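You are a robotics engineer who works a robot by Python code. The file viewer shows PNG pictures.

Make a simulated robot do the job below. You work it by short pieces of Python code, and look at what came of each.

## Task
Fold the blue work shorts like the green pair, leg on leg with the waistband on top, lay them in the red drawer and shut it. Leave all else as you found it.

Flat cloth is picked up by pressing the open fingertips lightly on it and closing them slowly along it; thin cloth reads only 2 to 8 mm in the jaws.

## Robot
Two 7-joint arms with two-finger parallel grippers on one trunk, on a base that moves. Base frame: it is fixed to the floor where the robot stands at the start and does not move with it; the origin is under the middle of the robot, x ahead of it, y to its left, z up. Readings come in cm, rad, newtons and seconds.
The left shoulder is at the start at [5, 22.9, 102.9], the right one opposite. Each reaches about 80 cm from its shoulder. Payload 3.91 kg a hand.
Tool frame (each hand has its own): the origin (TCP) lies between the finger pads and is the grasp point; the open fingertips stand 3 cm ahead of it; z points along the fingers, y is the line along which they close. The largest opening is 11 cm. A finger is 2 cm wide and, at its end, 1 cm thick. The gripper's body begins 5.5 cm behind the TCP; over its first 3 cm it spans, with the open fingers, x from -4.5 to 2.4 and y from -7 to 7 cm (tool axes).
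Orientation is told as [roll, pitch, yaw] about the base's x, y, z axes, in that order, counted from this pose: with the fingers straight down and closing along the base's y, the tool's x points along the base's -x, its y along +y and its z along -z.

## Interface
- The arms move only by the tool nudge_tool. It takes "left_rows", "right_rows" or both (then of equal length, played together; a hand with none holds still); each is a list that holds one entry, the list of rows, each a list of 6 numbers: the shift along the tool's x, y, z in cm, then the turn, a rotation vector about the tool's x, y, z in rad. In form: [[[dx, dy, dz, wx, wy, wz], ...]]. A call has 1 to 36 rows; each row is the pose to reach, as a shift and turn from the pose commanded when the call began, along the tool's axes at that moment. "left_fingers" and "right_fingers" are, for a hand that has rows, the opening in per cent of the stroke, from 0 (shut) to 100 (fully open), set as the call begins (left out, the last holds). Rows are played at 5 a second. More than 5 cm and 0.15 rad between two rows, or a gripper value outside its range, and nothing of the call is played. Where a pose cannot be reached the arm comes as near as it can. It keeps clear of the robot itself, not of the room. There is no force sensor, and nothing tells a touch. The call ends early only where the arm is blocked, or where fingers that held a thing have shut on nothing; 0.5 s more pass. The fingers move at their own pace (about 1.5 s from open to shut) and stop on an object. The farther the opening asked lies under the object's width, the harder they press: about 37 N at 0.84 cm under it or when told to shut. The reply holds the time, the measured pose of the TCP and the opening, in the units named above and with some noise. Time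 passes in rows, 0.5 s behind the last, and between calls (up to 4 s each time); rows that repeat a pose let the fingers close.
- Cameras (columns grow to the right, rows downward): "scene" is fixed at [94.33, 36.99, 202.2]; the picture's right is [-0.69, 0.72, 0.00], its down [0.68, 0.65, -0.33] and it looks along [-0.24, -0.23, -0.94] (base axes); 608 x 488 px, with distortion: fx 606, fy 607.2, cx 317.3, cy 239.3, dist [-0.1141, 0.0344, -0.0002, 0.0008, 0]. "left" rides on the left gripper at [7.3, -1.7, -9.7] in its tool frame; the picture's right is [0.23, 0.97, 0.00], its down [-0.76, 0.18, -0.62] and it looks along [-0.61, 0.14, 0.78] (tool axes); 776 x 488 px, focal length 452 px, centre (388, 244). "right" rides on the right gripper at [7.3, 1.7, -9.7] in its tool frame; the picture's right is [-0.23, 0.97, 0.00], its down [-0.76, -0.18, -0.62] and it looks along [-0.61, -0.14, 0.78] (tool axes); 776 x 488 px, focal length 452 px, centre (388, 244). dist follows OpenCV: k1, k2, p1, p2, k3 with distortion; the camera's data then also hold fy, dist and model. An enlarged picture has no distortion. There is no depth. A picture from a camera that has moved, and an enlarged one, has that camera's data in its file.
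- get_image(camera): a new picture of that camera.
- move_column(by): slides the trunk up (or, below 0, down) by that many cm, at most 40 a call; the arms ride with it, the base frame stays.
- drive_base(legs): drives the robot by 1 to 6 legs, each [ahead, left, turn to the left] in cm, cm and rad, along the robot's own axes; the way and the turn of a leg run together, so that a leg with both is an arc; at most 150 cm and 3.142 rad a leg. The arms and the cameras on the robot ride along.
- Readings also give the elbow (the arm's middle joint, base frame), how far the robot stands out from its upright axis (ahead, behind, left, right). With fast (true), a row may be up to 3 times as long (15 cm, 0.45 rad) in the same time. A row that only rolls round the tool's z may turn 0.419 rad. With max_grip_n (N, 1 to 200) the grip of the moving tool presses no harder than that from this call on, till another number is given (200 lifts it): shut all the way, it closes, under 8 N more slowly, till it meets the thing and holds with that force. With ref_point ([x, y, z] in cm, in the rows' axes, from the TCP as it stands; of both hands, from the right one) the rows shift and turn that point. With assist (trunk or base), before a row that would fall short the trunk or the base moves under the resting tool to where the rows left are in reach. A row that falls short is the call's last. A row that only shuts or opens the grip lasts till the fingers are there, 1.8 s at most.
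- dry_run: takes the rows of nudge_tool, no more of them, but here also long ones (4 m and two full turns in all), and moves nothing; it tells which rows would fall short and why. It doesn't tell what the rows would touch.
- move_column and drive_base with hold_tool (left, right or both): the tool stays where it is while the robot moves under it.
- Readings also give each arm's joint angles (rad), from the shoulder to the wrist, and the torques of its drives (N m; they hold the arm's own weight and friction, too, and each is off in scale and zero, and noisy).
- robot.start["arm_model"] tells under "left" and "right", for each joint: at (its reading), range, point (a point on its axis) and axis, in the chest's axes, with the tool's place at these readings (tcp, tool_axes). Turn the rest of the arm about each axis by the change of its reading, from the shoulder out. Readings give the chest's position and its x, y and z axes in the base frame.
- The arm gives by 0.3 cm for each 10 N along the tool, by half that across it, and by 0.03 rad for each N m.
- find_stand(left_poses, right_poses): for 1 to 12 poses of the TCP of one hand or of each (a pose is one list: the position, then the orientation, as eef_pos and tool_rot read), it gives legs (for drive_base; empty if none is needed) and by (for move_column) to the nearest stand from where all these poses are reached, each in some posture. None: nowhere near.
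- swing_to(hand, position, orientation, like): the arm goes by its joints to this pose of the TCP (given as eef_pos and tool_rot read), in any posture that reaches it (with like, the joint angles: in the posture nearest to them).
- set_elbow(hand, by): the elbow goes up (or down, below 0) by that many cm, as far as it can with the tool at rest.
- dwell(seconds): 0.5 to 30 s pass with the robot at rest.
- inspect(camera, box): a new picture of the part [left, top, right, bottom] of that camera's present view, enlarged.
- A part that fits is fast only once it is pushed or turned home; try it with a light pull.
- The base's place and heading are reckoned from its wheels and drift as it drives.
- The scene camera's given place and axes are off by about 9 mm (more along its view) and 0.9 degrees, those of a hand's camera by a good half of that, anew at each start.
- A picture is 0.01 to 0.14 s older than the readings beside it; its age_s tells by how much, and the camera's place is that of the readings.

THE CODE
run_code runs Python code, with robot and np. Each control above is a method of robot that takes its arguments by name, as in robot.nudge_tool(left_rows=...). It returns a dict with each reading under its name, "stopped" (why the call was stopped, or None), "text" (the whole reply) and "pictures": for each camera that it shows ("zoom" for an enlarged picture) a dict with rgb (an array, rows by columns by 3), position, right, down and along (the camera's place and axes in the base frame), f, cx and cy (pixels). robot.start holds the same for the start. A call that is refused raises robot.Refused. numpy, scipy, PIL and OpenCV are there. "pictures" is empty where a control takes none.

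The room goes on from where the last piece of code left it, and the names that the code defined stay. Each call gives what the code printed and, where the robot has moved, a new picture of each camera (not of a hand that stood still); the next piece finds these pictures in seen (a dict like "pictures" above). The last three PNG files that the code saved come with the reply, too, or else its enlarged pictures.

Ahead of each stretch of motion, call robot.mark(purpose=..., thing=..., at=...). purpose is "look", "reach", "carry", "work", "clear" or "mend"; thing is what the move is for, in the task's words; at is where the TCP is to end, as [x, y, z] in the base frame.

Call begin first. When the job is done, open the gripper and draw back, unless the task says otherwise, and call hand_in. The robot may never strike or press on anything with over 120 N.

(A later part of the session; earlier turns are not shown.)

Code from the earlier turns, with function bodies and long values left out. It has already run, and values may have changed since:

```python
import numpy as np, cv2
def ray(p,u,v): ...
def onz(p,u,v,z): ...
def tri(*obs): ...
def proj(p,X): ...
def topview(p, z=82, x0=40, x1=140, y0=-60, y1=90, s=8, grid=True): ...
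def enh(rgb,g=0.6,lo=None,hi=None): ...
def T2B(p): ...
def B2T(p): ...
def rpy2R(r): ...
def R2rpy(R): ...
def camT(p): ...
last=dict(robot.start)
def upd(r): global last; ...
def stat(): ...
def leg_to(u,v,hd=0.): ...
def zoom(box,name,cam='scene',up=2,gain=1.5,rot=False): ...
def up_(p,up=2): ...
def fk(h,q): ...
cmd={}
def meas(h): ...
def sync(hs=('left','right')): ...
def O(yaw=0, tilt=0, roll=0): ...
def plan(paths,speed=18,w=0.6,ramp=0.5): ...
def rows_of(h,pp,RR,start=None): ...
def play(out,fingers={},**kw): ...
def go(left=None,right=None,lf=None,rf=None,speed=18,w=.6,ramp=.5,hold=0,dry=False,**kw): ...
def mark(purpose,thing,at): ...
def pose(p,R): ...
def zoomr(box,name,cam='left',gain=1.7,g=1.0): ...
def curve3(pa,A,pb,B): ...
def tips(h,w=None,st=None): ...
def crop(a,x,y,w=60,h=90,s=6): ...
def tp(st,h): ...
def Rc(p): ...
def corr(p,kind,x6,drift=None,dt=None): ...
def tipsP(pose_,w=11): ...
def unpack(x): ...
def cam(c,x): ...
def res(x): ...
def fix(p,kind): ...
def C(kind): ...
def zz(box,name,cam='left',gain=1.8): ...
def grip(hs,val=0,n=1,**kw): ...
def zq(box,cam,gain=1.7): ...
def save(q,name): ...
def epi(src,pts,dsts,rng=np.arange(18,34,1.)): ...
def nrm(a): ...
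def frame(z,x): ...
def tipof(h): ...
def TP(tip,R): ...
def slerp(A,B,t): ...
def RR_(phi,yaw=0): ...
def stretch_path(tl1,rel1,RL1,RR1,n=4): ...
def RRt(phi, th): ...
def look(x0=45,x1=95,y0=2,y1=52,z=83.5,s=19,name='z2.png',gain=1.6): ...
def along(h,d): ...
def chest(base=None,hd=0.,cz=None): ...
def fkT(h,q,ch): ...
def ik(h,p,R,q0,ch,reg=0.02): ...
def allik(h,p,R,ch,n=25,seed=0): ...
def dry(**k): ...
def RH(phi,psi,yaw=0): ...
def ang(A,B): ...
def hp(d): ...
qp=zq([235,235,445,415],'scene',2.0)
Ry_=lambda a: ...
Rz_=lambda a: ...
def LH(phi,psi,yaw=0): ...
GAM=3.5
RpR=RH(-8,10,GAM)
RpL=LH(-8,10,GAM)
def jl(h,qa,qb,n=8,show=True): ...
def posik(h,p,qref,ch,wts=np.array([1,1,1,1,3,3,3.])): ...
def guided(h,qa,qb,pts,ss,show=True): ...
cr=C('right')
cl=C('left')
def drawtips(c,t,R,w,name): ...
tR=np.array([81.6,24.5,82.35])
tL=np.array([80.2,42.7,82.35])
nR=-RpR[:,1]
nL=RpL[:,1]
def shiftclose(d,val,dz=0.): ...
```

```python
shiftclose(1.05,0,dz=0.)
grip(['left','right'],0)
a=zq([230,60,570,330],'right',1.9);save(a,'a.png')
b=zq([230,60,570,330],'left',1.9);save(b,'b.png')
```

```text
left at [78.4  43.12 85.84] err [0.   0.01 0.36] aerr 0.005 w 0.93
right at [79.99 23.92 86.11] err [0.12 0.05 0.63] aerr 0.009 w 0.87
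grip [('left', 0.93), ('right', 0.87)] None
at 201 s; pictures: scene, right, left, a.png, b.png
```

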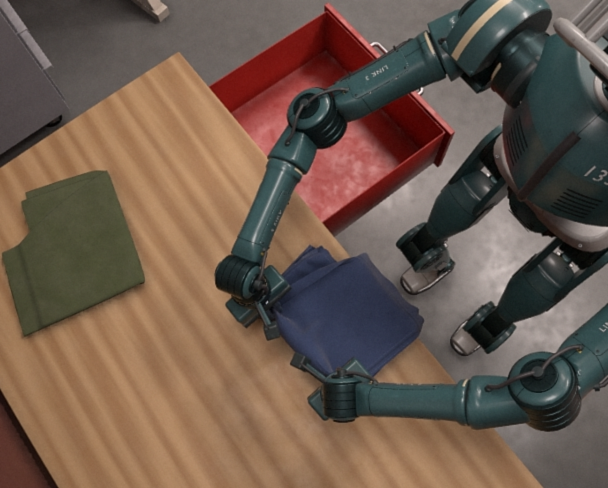

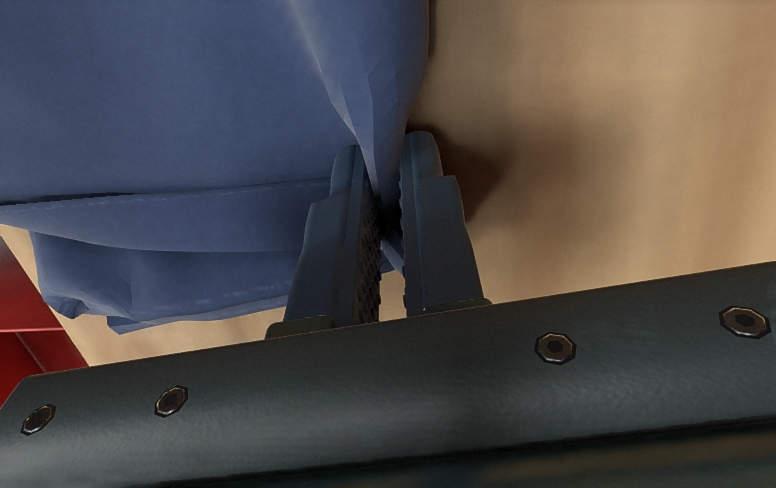

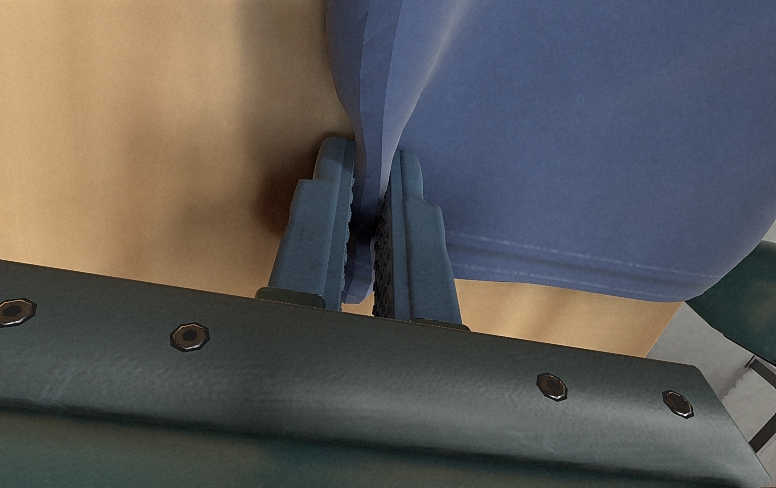

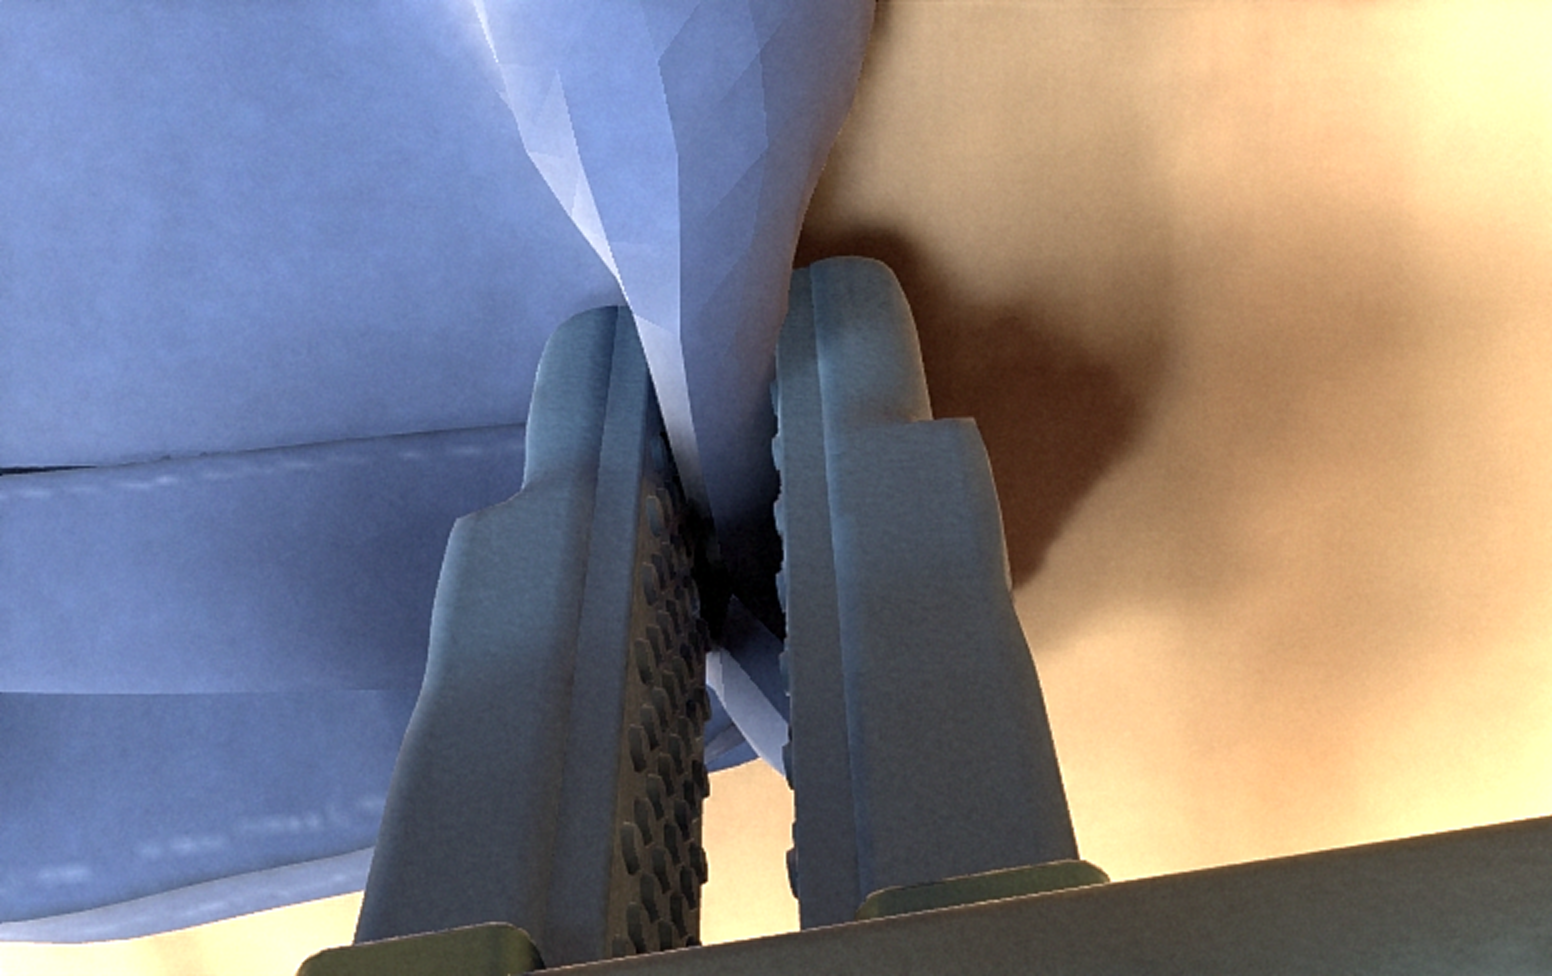

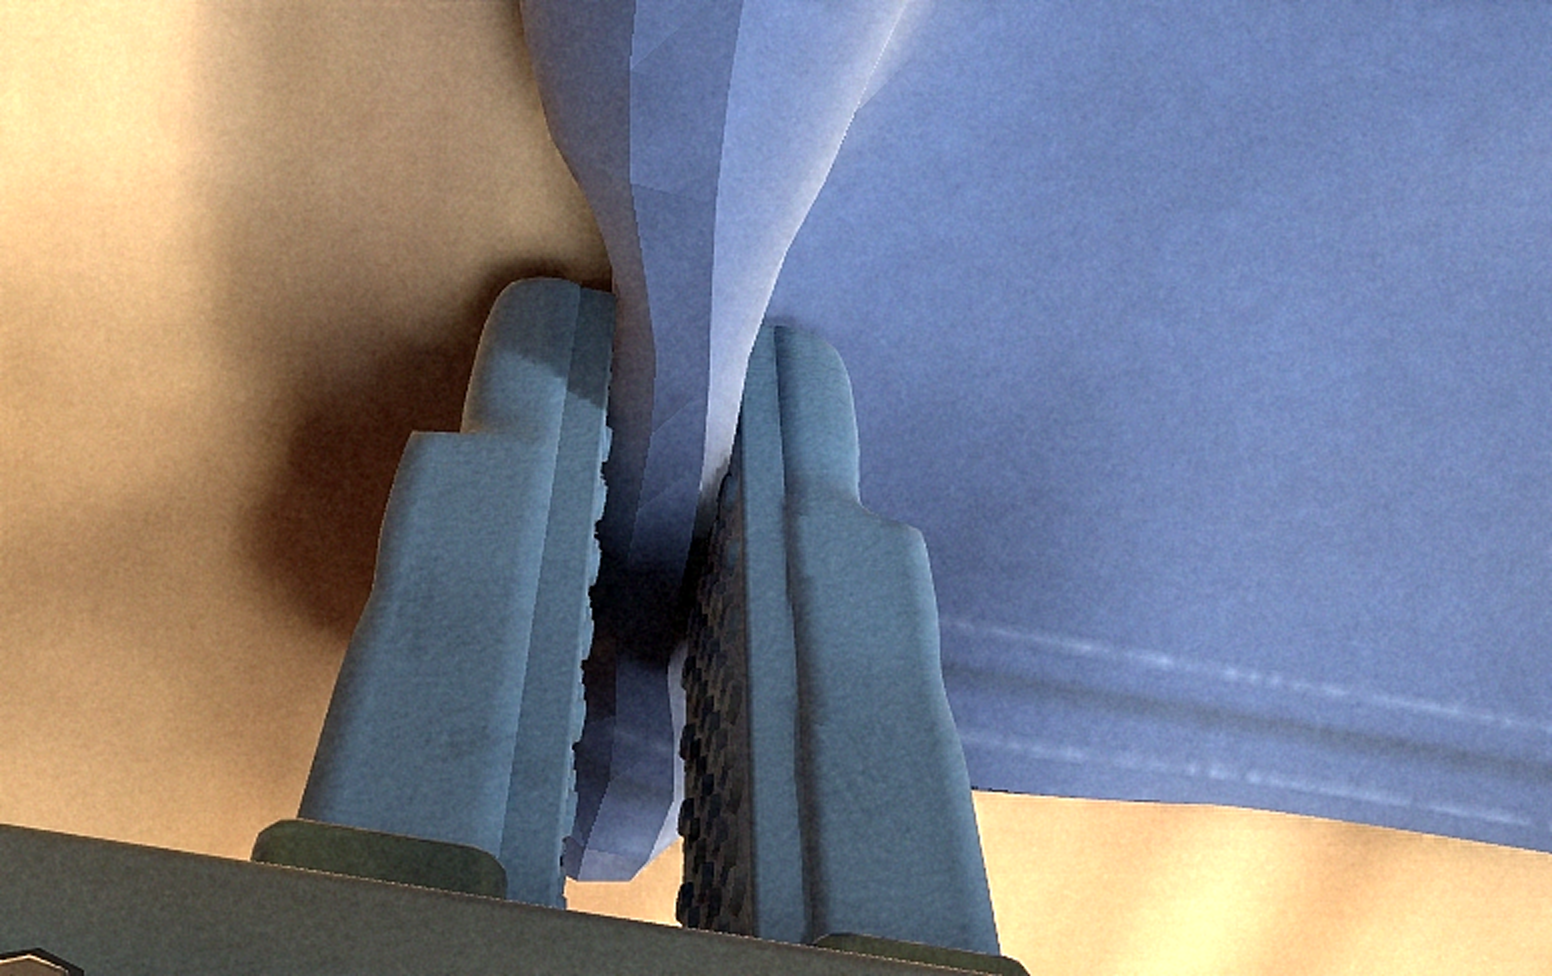

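```python
tl0=cmd['left'][0]+3*cmd['left'][1][:,2];tr0=cmd['right'][0]+3*cmd['right'][1][:,2]
mid0=(tl0+tr0)/2;half=np.linalg.norm(tl0-tr0)/2;gam0=np.degrees(np.arctan2(-(tl0-tr0)[0],(tl0-tr0)[1]));print(mid0,half,gam0)
def both(mids,gams,phis,hf=None):
    L=[];R_=[]
    for i,(m,ga,ph) in enumerate(zip(mids,gams,phis)):
        ev=Rz_(ga)@np.array([0,1.,0]);hh=half if hf is None else hf[i]
        L.append(TP(np.array(m,float)+hh*ev,LH(ph,10,ga-(gam0-GAM))));R_.append(TP(np.array(m,float)-hh*ev,RH(ph,10,ga-(gam0-GAM))))
    return dict(left=L,right=R_)
P=both([mid0+[-.3,0,4],mid0+[-4.5,0,12],mid0+[-11.5,.8,20],[56.5,36.5,106]],[gam0,gam0,gam0*.6,0],[-8,-6,-3,0],[half+.1,half+.15,half+.15,half+.15])
t=dry(**P,speed=[8,14,14,12]);print(t)
if 'every row' in t:
    mark('carry','blue work shorts',[56.5,36.5,109])
    go(**P,speed=[8,14,14,12],ramp=.7);stat()
```

```text
[78.73 33.47 82.56] 9.126883367283707 4.3987053549955055
every row is in reach
left at [ 56.53  46.27 108.91] err [ 0.02 -0.03 -0.04] aerr 0.005 w 0.87
right at [ 56.48  26.73 108.9 ] err [-0.01  0.03 -0.05] aerr 0.006 w 0.72
left T [ 56.53  46.27 108.91] rpy [0.   0.17 1.56] w 0.87 elb [ 50.02  75.7  141.01] q [2.353, 0.487, -2.162, 2.218, -1.028, 0.909, -0.213]
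right T [ 56.48  26.73 108.9 ] rpy [ 0.    0.17 -1.58] w 0.72 elb [ 51.67  -4.49 117.41] q [1.326, 0.812, -1.079, 2.309, -1.473, 1.74, -0.082]
base T [24.32 39.77] 0.004 chest z 121.91 stopped None t 205.2 [38.0, 30.0, 43.0, 51.0]
at 205 s; pictures: scene, right, left
```

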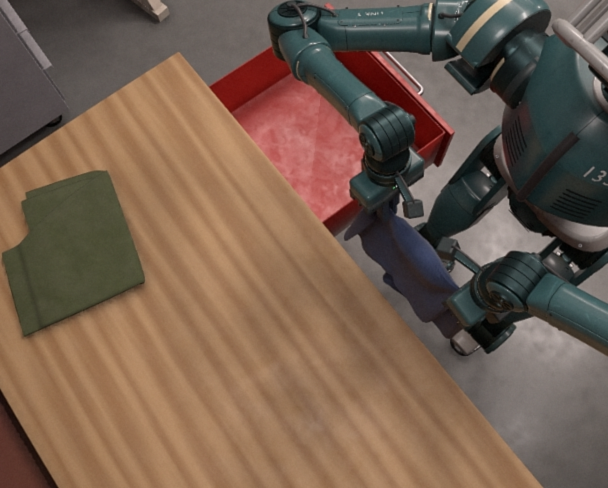

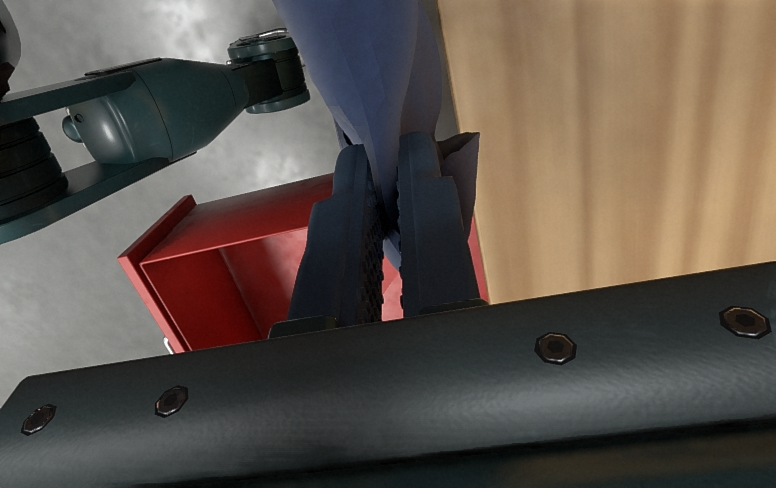

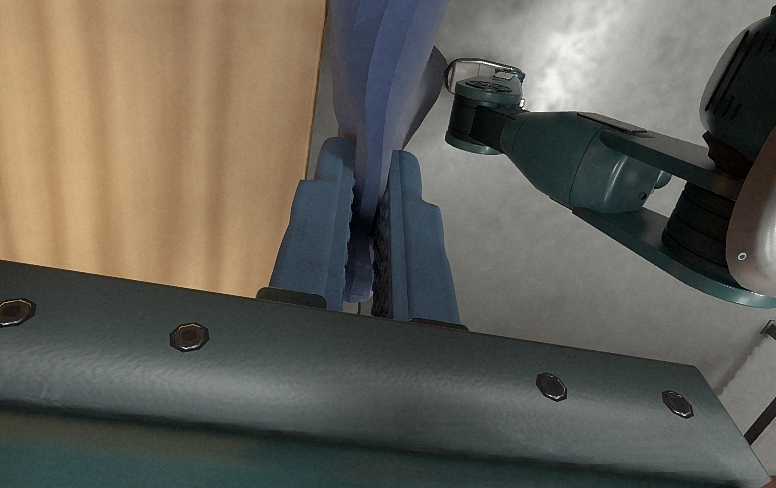

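```python
qh=zq([325,170,495,360],'scene',2.3);save(qh,'zs.png')
for z in (106,92,84):
    print(z,proj(qh,[[56.5,24,z],[56.5,36.5,z],[56.5,49,z]]))
a=zq([250,0,530,260],'right',2.2);save(a,'a.png')
print(last['left_gripper_width'],last['right_gripper_width'])
```

```text
106 [[422.02 150.03]
 [668.8  434.7 ]
 [932.28 738.64]]
92 [[389.72 294.37]
 [606.36 549.51]
 [835.86 819.81]]
84 [[374.39 362.86]
 [576.89 603.69]
 [790.63 857.89]]
0.87 0.72
at 207 s; pictures: zs.png, a.png
```

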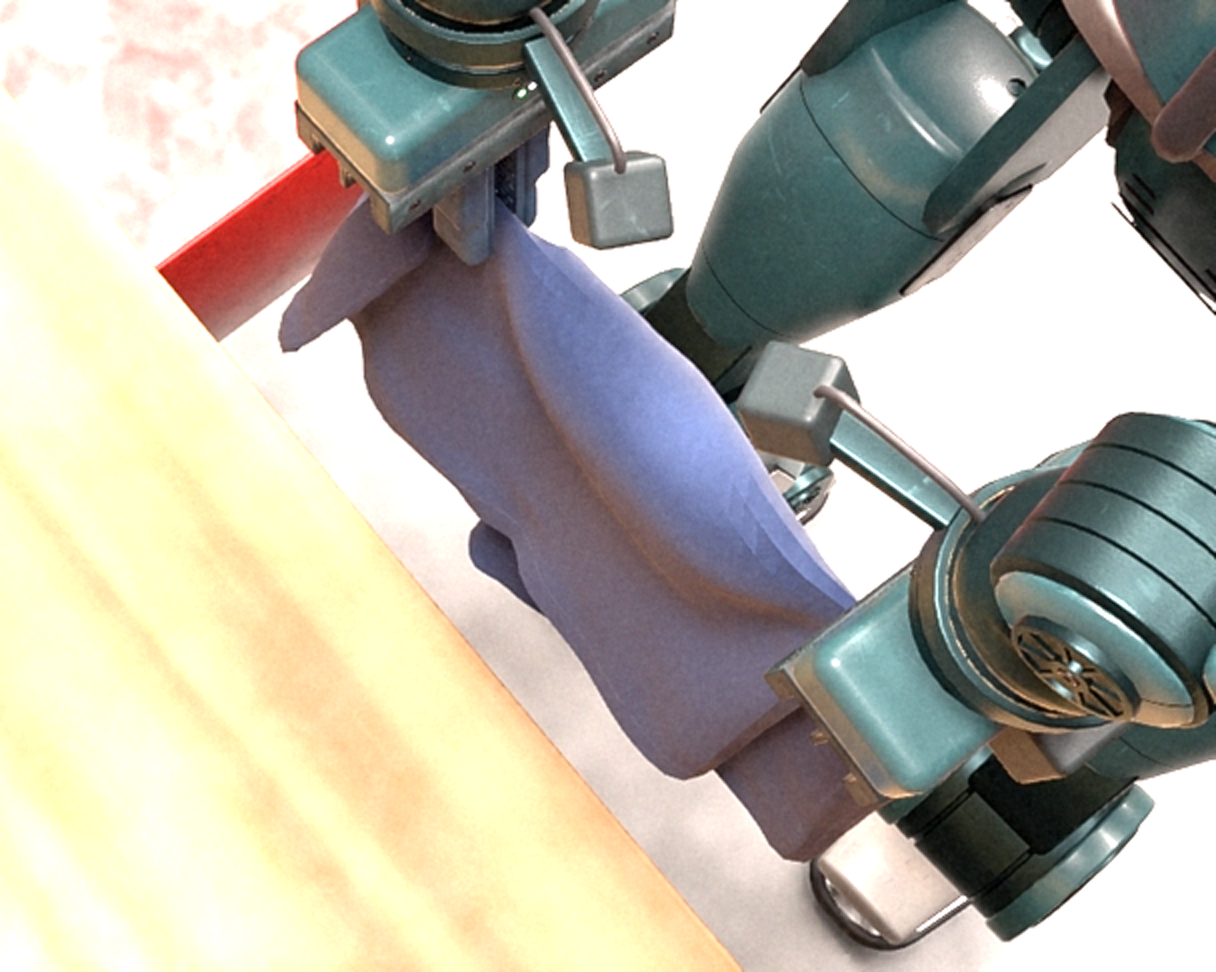

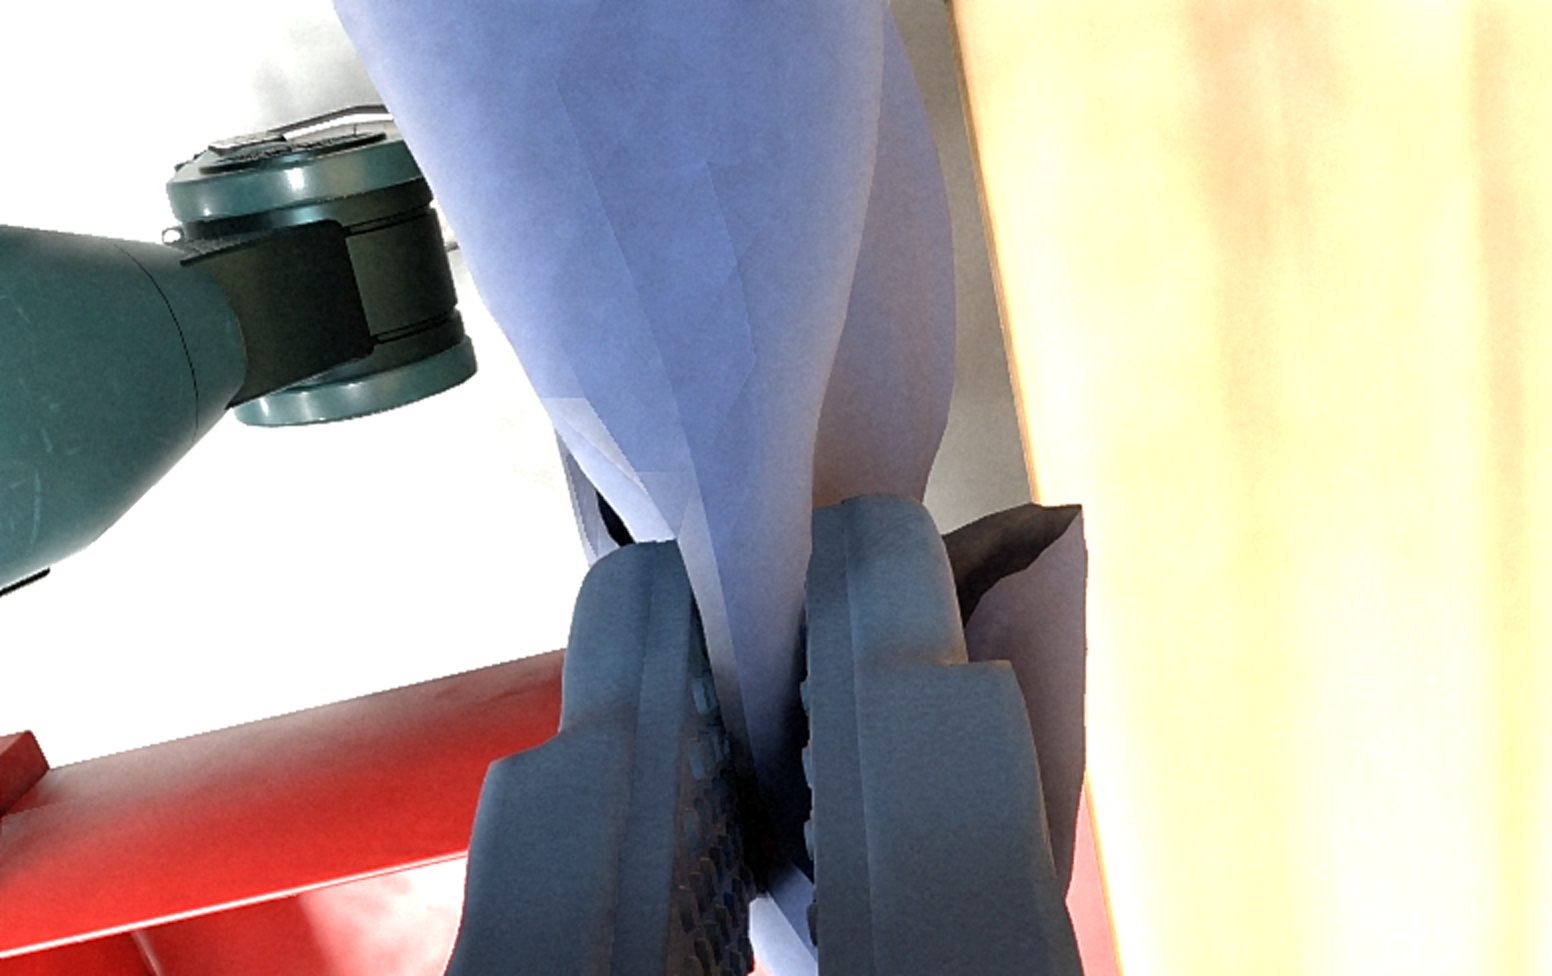

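```python
cs=C('scene')
print('wood foot',onz(cs,160,15,0),'picture top on floor',[onz(cs,x,1,0) for x in (200,300,400,500)])
print('top at z=115',[onz(cs,x,1,115) for x in (100,200,300)])
print([k for k in robot.start['pictures']])
ims=[cv2.resize(np.clip(robot.start['pictures'][k]['rgb']*1.4,0,255).astype(np.uint8),(608,400)) for k in ('scene','right')]
save(np.hstack(ims),'a.png')
# reach from base (-4,-6.5), chest 106
ch2=chest((-4.2,-6.5),0,106.)
for m in ([27.5,-10,84.5],[52,-6,63]):
    P=both([m],[0],[0],[half+.15])
    for h in ('left','right'):
        q,ep,ea=ik(h,*P[h][0],np.array(last[h+'_joint angles']),ch2,reg=.003);print(m,h,q,round(ep,2),'elb',fkT(h,q,ch2)[2][3])
```

```text
wood foot [  38.45 -121.69    0.  ] picture top on floor [array([  21.55, -117.28,    0.  ]), array([-10.91, -91.49,  -0.  ]), array([-43.63, -66.43,  -0.  ]), array([-77.28, -41.56,   0.  ])]
top at z=115 [array([ 73.69, -32.99, 115.  ]), array([ 59.69, -21.48, 115.  ]), array([ 45.87, -10.51, 115.  ])]
['scene', 'right', 'left']
[27.5, -10, 84.5] left [ 2.26  0.41 -2.26  2.25 -1.21  0.76 -0.1 ] 0.0 elb [ 23.95  27.34 123.59]
[27.5, -10, 84.5] right [ 1.2   0.86 -1.17  2.34 -1.64  1.65 -0.12] 0.0 elb [ 21.31 -51.62  98.89]
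[52, -6, 63] left [ 1.45  0.21 -2.21  0.93 -1.06  0.88 -1.03] 0.0 elb [ 31.09  21.15 101.01]
[52, -6, 63] right [ 1.1   0.26 -1.39  0.93 -1.82  1.23 -0.93] 0.0 elb [ 28.03 -35.6   92.41]
at 207 s; pictures: a.png
```

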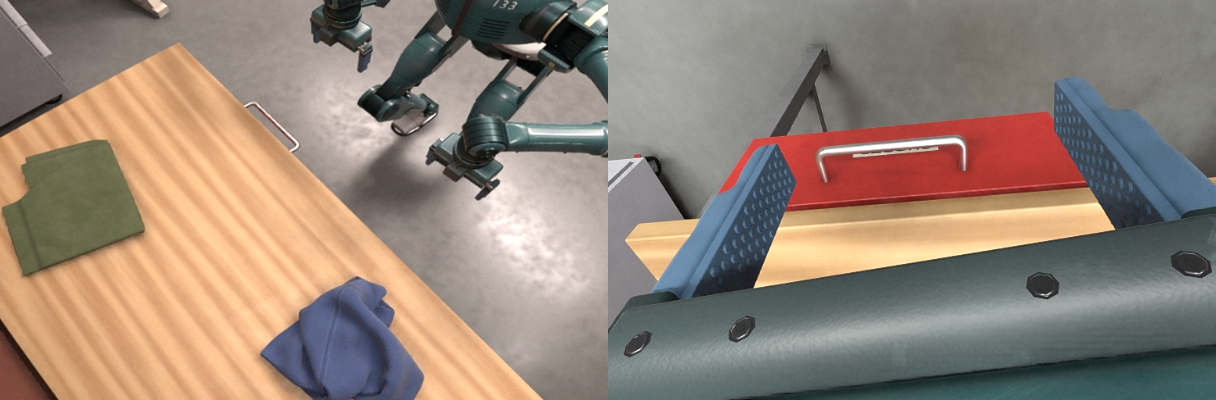

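```python
mark('carry','blue work shorts',[28.5,-10,109])
l=leg_to(-3.7,-6.5,0);print(l)
r=upd(robot.drive_base(legs=[[l[0],-5,0],[0,l[1]+5,l[2]]]));sync();stat()
print(r['text'][:300])
```

```text
[-28.112726265196503, -46.21580388147734, -0.003999999999999976]
left T [ 28.26  -0.64 108.97] rpy [0.   0.17 1.55] w 0.87 elb [ 21.89  28.92 140.98] q [2.354, 0.487, -2.161, 2.218, -1.028, 0.909, -0.213]
right T [ 28.15 -20.17 108.88] rpy [ 0.    0.17 -1.59] w 0.72 elb [ 23.15 -51.23 117.39] q [1.326, 0.812, -1.079, 2.309, -1.473, 1.74, -0.084]
base T [-4.02 -6.73] -0.004 chest z 121.92 stopped None t 212.9 [38.0, 30.0, 43.0, 51.0]
t: 212.9
left_eef_pos: [27.88, -4.66, 108.97]
left_tool_rot: [0.0, 0.171, 1.412]
left_gripper_width: 0.87
left_joint angles: [2.354, 0.487, -2.161, 2.218, -1.028, 0.909, -0.213]
left_joint torques: [12.07, 0.47, 4.64, -2.7, -0.11, 0.29, 0.07]
left_elbow: [25.79, 25.5, 140.98]
right_eef_pos: [24.99,
at 213 s; pictures: scene, right, left
```

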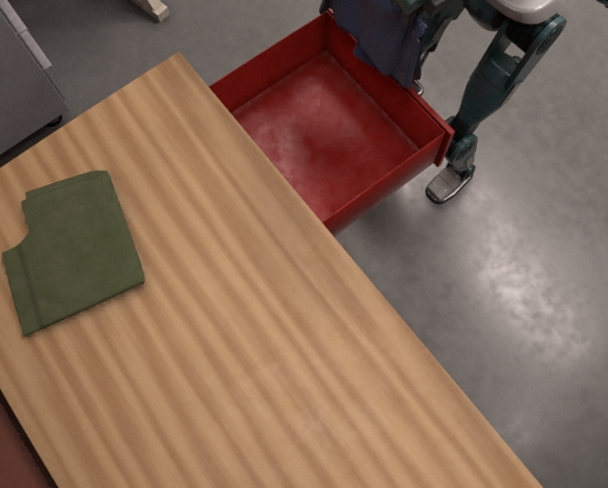

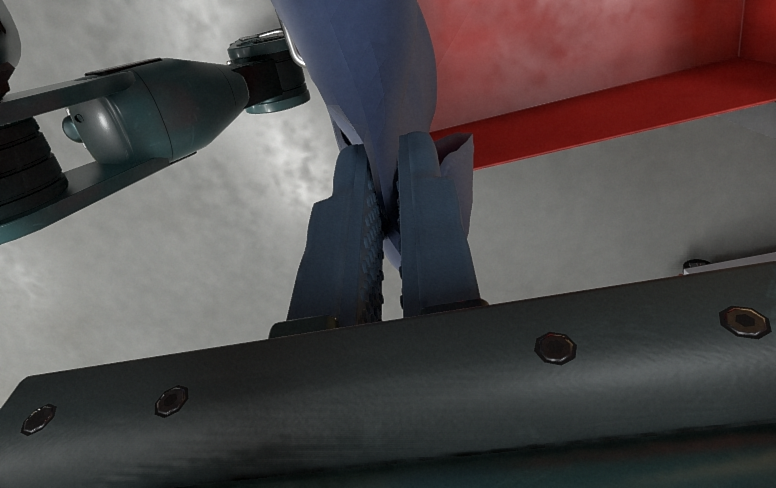

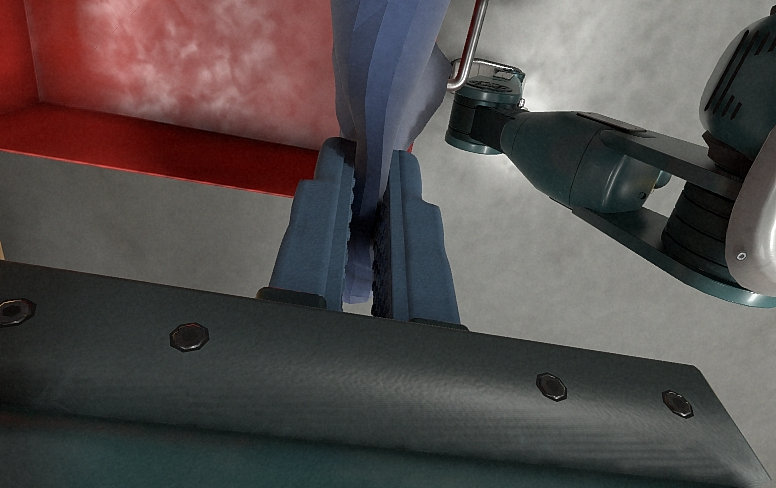

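```python
cr=C('right');cl=C('left')
print('handle left bend',onz(cl,455,86,73.7),'handle bar',onz(cl,482,5,73.7),onz(cr,297,62,73.7))
for z in (61.2,61.7,62.2):
    print(z,'back corners',onz(cl,40,102,z),onz(cr,741,57,z),'floor edges',onz(cl,315,150,z),onz(cr,440,130,z))
for z in (76,77):
    print(z,'rims',onz(cl,2,151,z),onz(cl,290,196,z),onz(cr,478,167,z),onz(cr,772,101,z))
print('table edge',onz(cl,2,250,81.5))
qh=zq([300,0,480,150],'scene',2.4);save(qh,'zs.png')
a=zq([300,0,540,200],'left',2.2);save(a,'a.png')
for z in (92,83,77):
    print(z,proj(qh,[[28.2,-20,z],[28.2,-10,z],[28.2,2.5,z]]))
```

```text
handle left bend [18.91 -0.1  73.7 ] handle bar [18.45 -7.44 73.7 ] [ 18.16 -18.31  73.7 ]
61.2 back corners [65.94 13.63 61.2 ] [ 66.21 -31.05  61.2 ] floor edges [32.22 13.07 61.2 ] [ 30.38 -31.46  61.2 ]
61.7 back corners [65.62 13.46 61.7 ] [ 65.9  -30.91  61.7 ] floor edges [32.19 12.91 61.7 ] [ 30.37 -31.31  61.7 ]
62.2 back corners [65.31 13.3  62.2 ] [ 65.59 -30.77  62.2 ] floor edges [32.17 12.74 62.2 ] [ 30.37 -31.17  62.2 ]
76 rims [60.79 14.23 76.  ] [33.31 13.66 76.  ] [ 33.23 -31.77  76.  ] [ 60.12 -31.53  76.  ]
77 rims [60.07 13.77 77.  ] [33.21 13.21 77.  ] [ 33.15 -31.38  77.  ] [ 59.42 -31.15  77.  ]
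table edge [58.56 21.79 81.5 ]
92 [[292.1   51.19]
 [473.9  241.16]
 [711.62 489.56]]
83 [[283.66 219.61]
 [454.08 401.01]
 [676.3  637.54]]
77 [[278.58 320.99]
 [442.18 497.04]
 [655.13 726.21]]
at 214 s; pictures: zs.png, a.png
```

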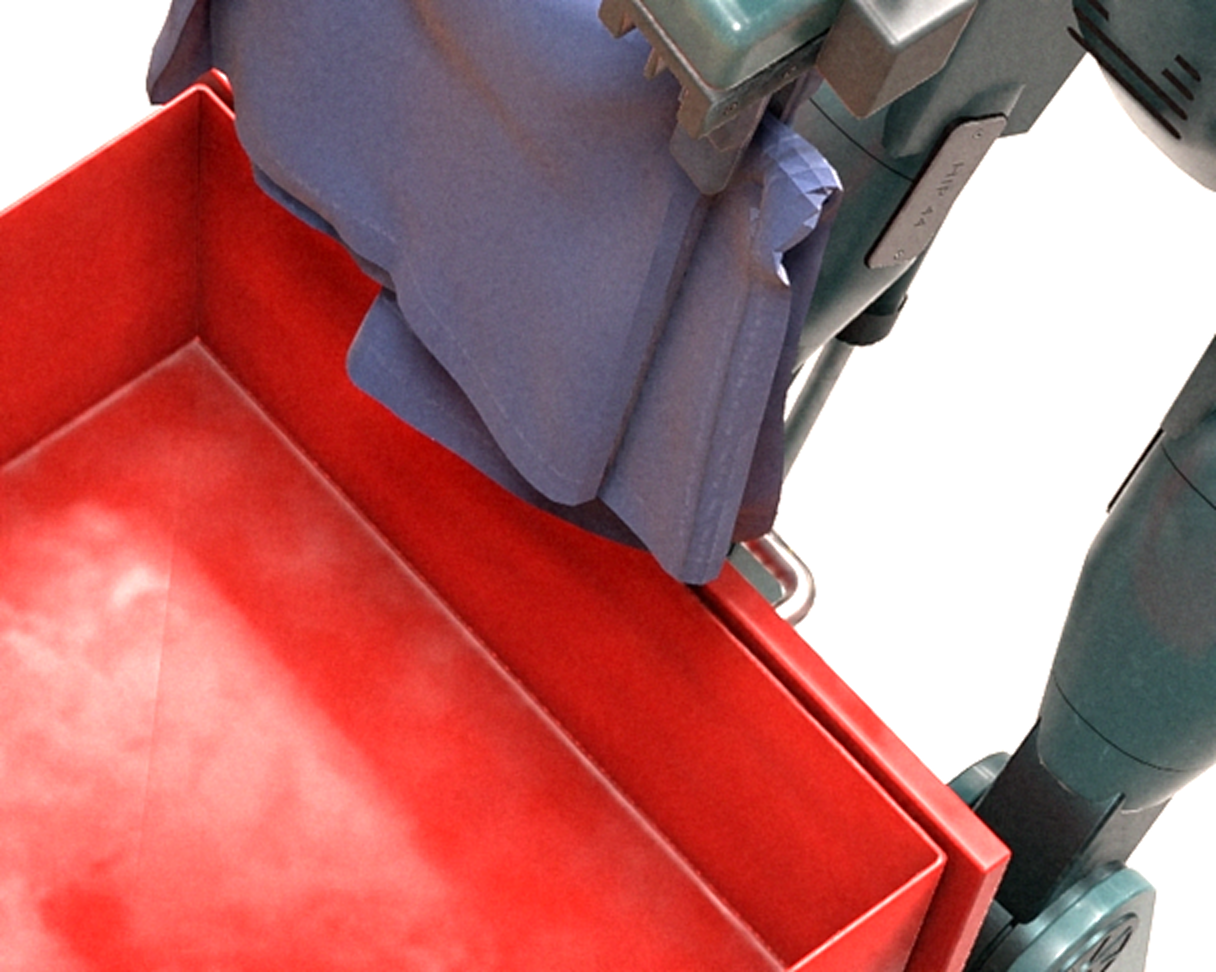

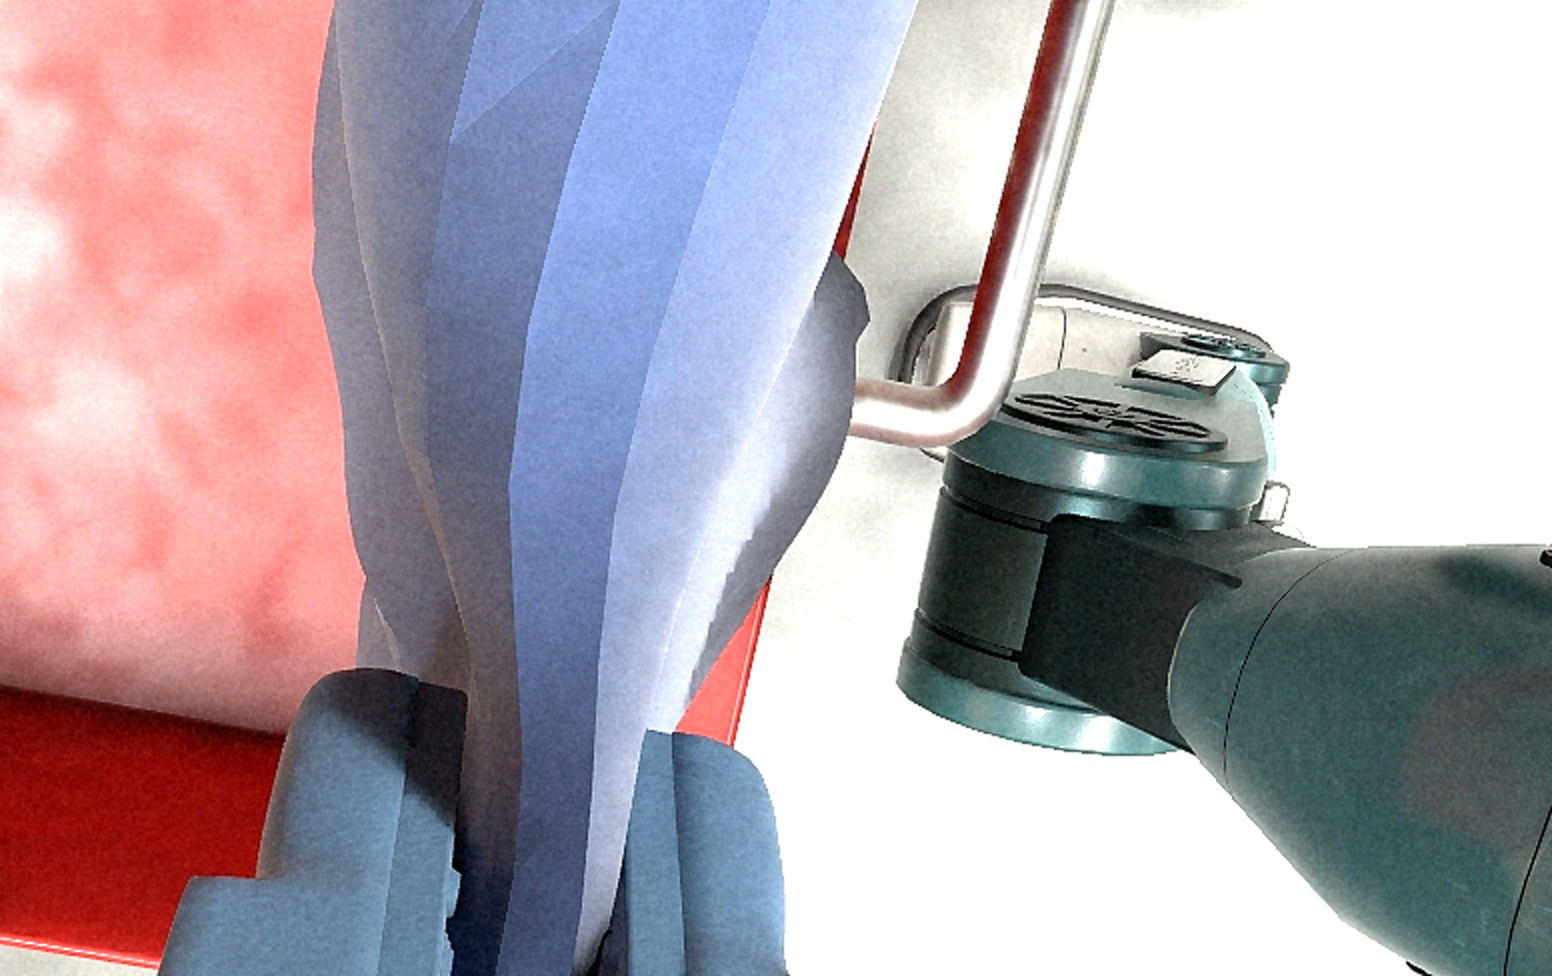

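```python
q1=zq([325,170,495,360],'scene',2.3)
q1=dict(q1);q1['position']=np.array(q1['position'])+np.array([28.2-56.5,-10.4-36.5,0])
for n,a_,b_ in (('hem left',(795,858),(700,582)),('wave',(680,777),(572,502)),('band right',(472,552),(350,376)),('curl tip',(286,350),(153,101)),('hem kink',(515,540),(395,293)),('hem right wave',(375,410),(243,155))):
    print(n,tri((q1,*a_),(qh,*b_)))
print('fingertip L',proj(qh,tipof('left')+[0.9,0,0]))
for z in (80,83,86): print(z,onz(cl,449,62,z),onz(qh,772,535,z),onz(cr,472,134,z+6))
print(tri((cr,473,135),(qh,153,101)))
```

```text
hem left (array([28.28,  2.46, 86.37]), [0.4806793066175712, 0.4806793066175727])
wave (array([29.89, -2.47, 86.88]), [0.38153843441334023, 0.3815384344133464])
band right (array([ 28.83, -15.12,  79.39]), [0.09900517596566002, 0.09900517596566247])
curl tip (array([ 31.19, -24.53,  87.26]), [0.31271558596326887, 0.3127155859632721])
hem kink (array([ 28.75, -13.43,  85.97]), [0.2632419699633339, 0.26324196996334176])
hem right wave (array([ 30.12, -20.51,  87.49]), [0.23414891613783692, 0.23414891613785052])
fingertip L [[673.55 150.65]]
80 [21.32 -2.65 80.  ] [21.07  0.14 80.  ] [ 32.36 -25.21  86.  ]
83 [21.9  -2.89 83.  ] [22.74  1.37 83.  ] [ 32.12 -24.27  89.  ]
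86 [22.48 -3.14 86.  ] [24.41  2.6  86.  ] [ 31.89 -23.34  92.  ]
(array([ 31.91, -23.89,  88.88]), [0.5496872223930892, 0.5496872223930798])
at 214 s; pictures: 371_zoom.png
```

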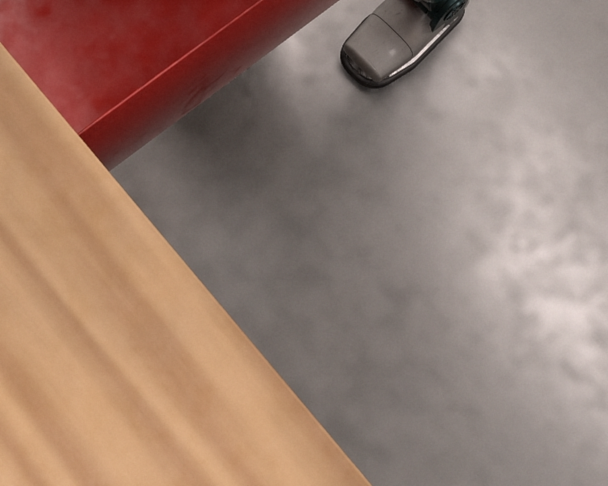

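```python
hf=half+.15
def B(mids,phis,gams=None): return both(mids,gams or [0]*len(mids),phis,[hf]*len(mids))
mark('carry','blue work shorts',[52,-7,66])
go(**B([[32.7,-10.4,105.3]],[0]),speed=7,ramp=.7)
r=upd(robot.move_column(by=-16));sync();stat()
qh=zq([270,0,470,165],'scene',2.4);save(qh,'zs.png')
```

```text
left at [ 32.65  -0.56 108.2 ] err [-0.05  0.04 -0.05] aerr 0.002 w 0.87
right at [ 32.68 -20.1  108.27] err [-0.01  0.1   0.02] aerr 0.003 w 0.72
left T [32.72 -0.59 92.24] rpy [0.   0.17 1.55] w 0.87 elb [ 23.5   28.44 123.41] q [2.278, 0.471, -2.175, 2.068, -1.025, 0.948, -0.328]
right T [ 32.69 -20.05  92.29] rpy [ 0.    0.17 -1.59] w 0.72 elb [ 23.95 -50.39 101.1 ] q [1.326, 0.775, -1.107, 2.149, -1.525, 1.738, -0.213]
base T [-4.03 -6.7 ] -0.004 chest z 105.87 stopped None t 217.9 [42.0, 30.0, 42.0, 50.0]
at 218 s; pictures: scene, right, left, zs.png
```

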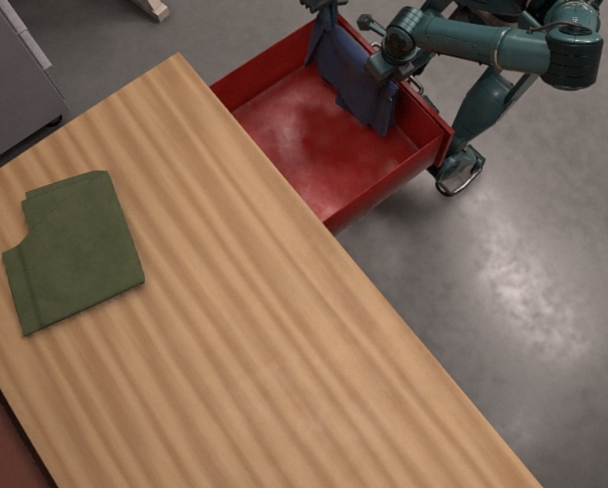

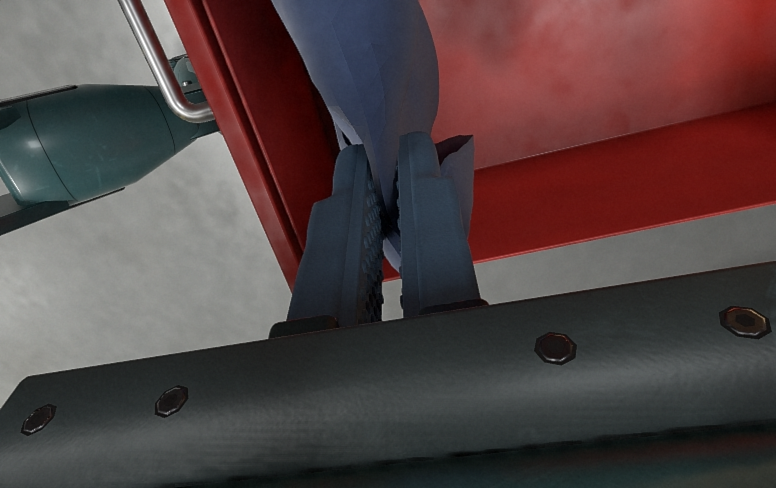

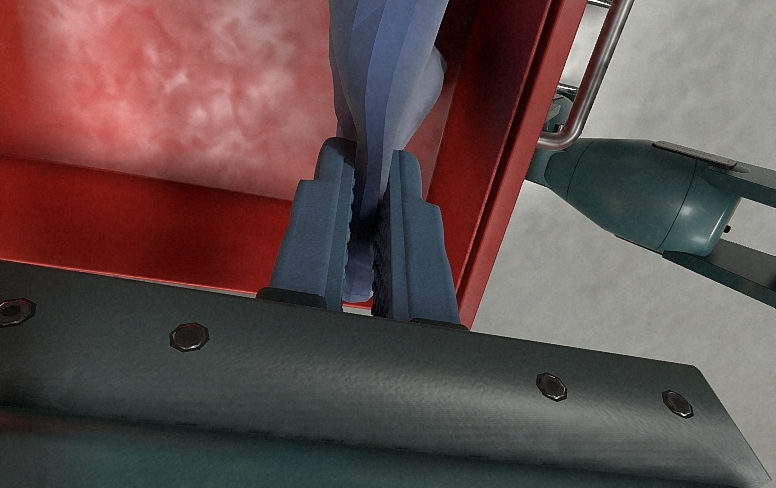

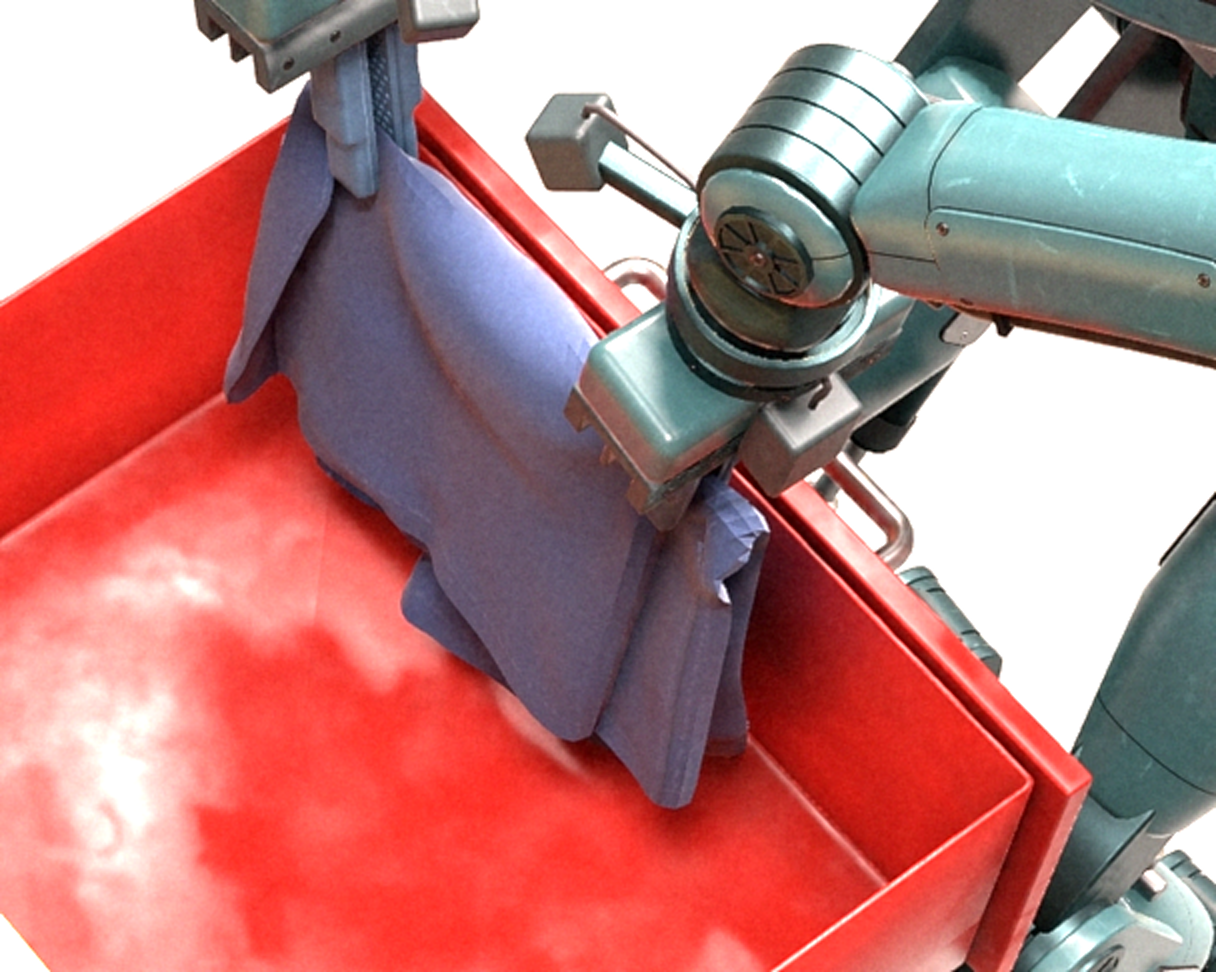

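```python
cr2=C('right');cl2=C('left')
for z in (61,61.5,62,62.5,63):
    print(z,'R',onz(cr,440,130,z)[1].round(2),onz(cr2,475,170,z)[1].round(2),onz(cr,741,57,z)[1].round(2),onz(cr2,772,103,z)[1].round(2),'L',onz(cl,315,150,z)[1].round(2),onz(cl2,290,201,z)[1].round(2),onz(cl,40,102,z)[1].round(2),onz(cl2,2,157,z)[1].round(2))
print('front floor edge',onz(cl2,458,68,62),onz(cl2,428,195,62),'rim',onz(cl2,552,2,77),onz(cl2,458,290,77))
print('handle',tri((cl,455,86),(cl2,566,140)))
print('bulge',onz(cl2,446,66,65))
q2=dict(zq([300,0,480,150],'scene',2.4));q2['position']=np.array(q2['position'])+np.array([4.5,0.05,-16.67])
for n,a_,b_ in (('hem left',(700,582),(675,807)),('wave',(572,502),(570,740)),('band right',(350,376),(403,613)),('curl tip',(153,101),(230,401)),('hem kink',(395,293),(430,556))):
    print(n,tri((q2,*a_),(qh,*b_)))
print('tips',proj(qh,tipof('left')+[.9,0,0]),proj(qh,tipof('right')+[.9,0,0]))
```

```text
61 R -31.51 -31.38 -31.11 -31.08 L 13.13 13.33 13.69 13.95
61.5 R -31.37 -31.19 -30.97 -30.89 L 12.97 13.1 13.53 13.72
62 R -31.23 -30.99 -30.83 -30.69 L 12.81 12.87 13.36 13.48
62.5 R -31.09 -30.79 -30.69 -30.5 L 12.65 12.64 13.2 13.24
63 R -30.94 -30.59 -30.55 -30.3 L 12.49 12.42 13.03 13.01
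front floor edge [24.62 -2.32 62.  ] [24.21  9.66 62.  ] rim [23.92 -7.79 77.  ] [23.65 10.6  77.  ]
handle (array([19.03, -0.4 , 74.43]), [0.20543656751761394, 0.20543656751761077])
bulge [26.25 -2.54 65.  ]
hem left (array([32.07,  2.51, 69.21]), [0.002109257151645464, 0.0021092571516587227])
wave (array([33.73, -2.54, 69.61]), [0.013682554068363348, 0.013682554068365401])
band right (array([ 31.38, -16.86,  59.07]), [0.1420674017806391, 0.14206740178063626])
curl tip (array([ 35.17, -24.63,  70.14]), [0.013755920219620615, 0.013755920219617144])
hem kink (array([ 31.55, -14.8 ,  66.51]), [0.005189902819540714, 0.00518990281953296])
tips [[635.14 498.72]] [[331.69 171.88]]
at 218 s; pictures: 376_zoom.png
```

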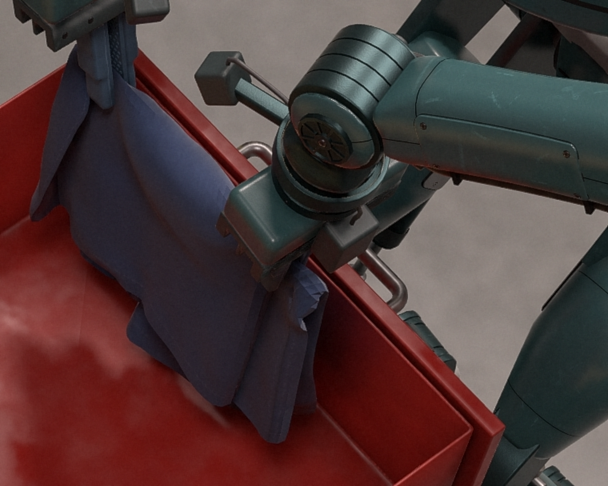

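```python
print(tri((q2,707,192),(qh,666,528)),tipof('left'))
print(tri((q2,786,283),(qh,729,603)))
print(tri((q2,770,535),(qh,744,753)))
for u in (31,32,33): 
    o,d=ray(qh,403,613);print(o+d*(u-o[0])/d[0])
a=zq([300,10,500,210],'left',2.6);save(a,'a.png')
b=zq([290,60,510,260],'right',2.6);save(b,'b.png')
```

```text
(array([32.61, -0.29, 87.43]), [0.04697242245762492, 0.04697242245761048]) [32.71 -1.11 89.28]
(array([32.59,  3.46, 86.99]), [0.04313522801977502, 0.043135228019783735])
(array([24.65, -0.49, 61.62]), [0.07622135673160316, 0.07622135673161004])
[ 31.   -17.09  58.31]
[ 32.   -15.92  60.8 ]
[ 33.   -14.75  63.29]
at 218 s; pictures: a.png, b.png
```

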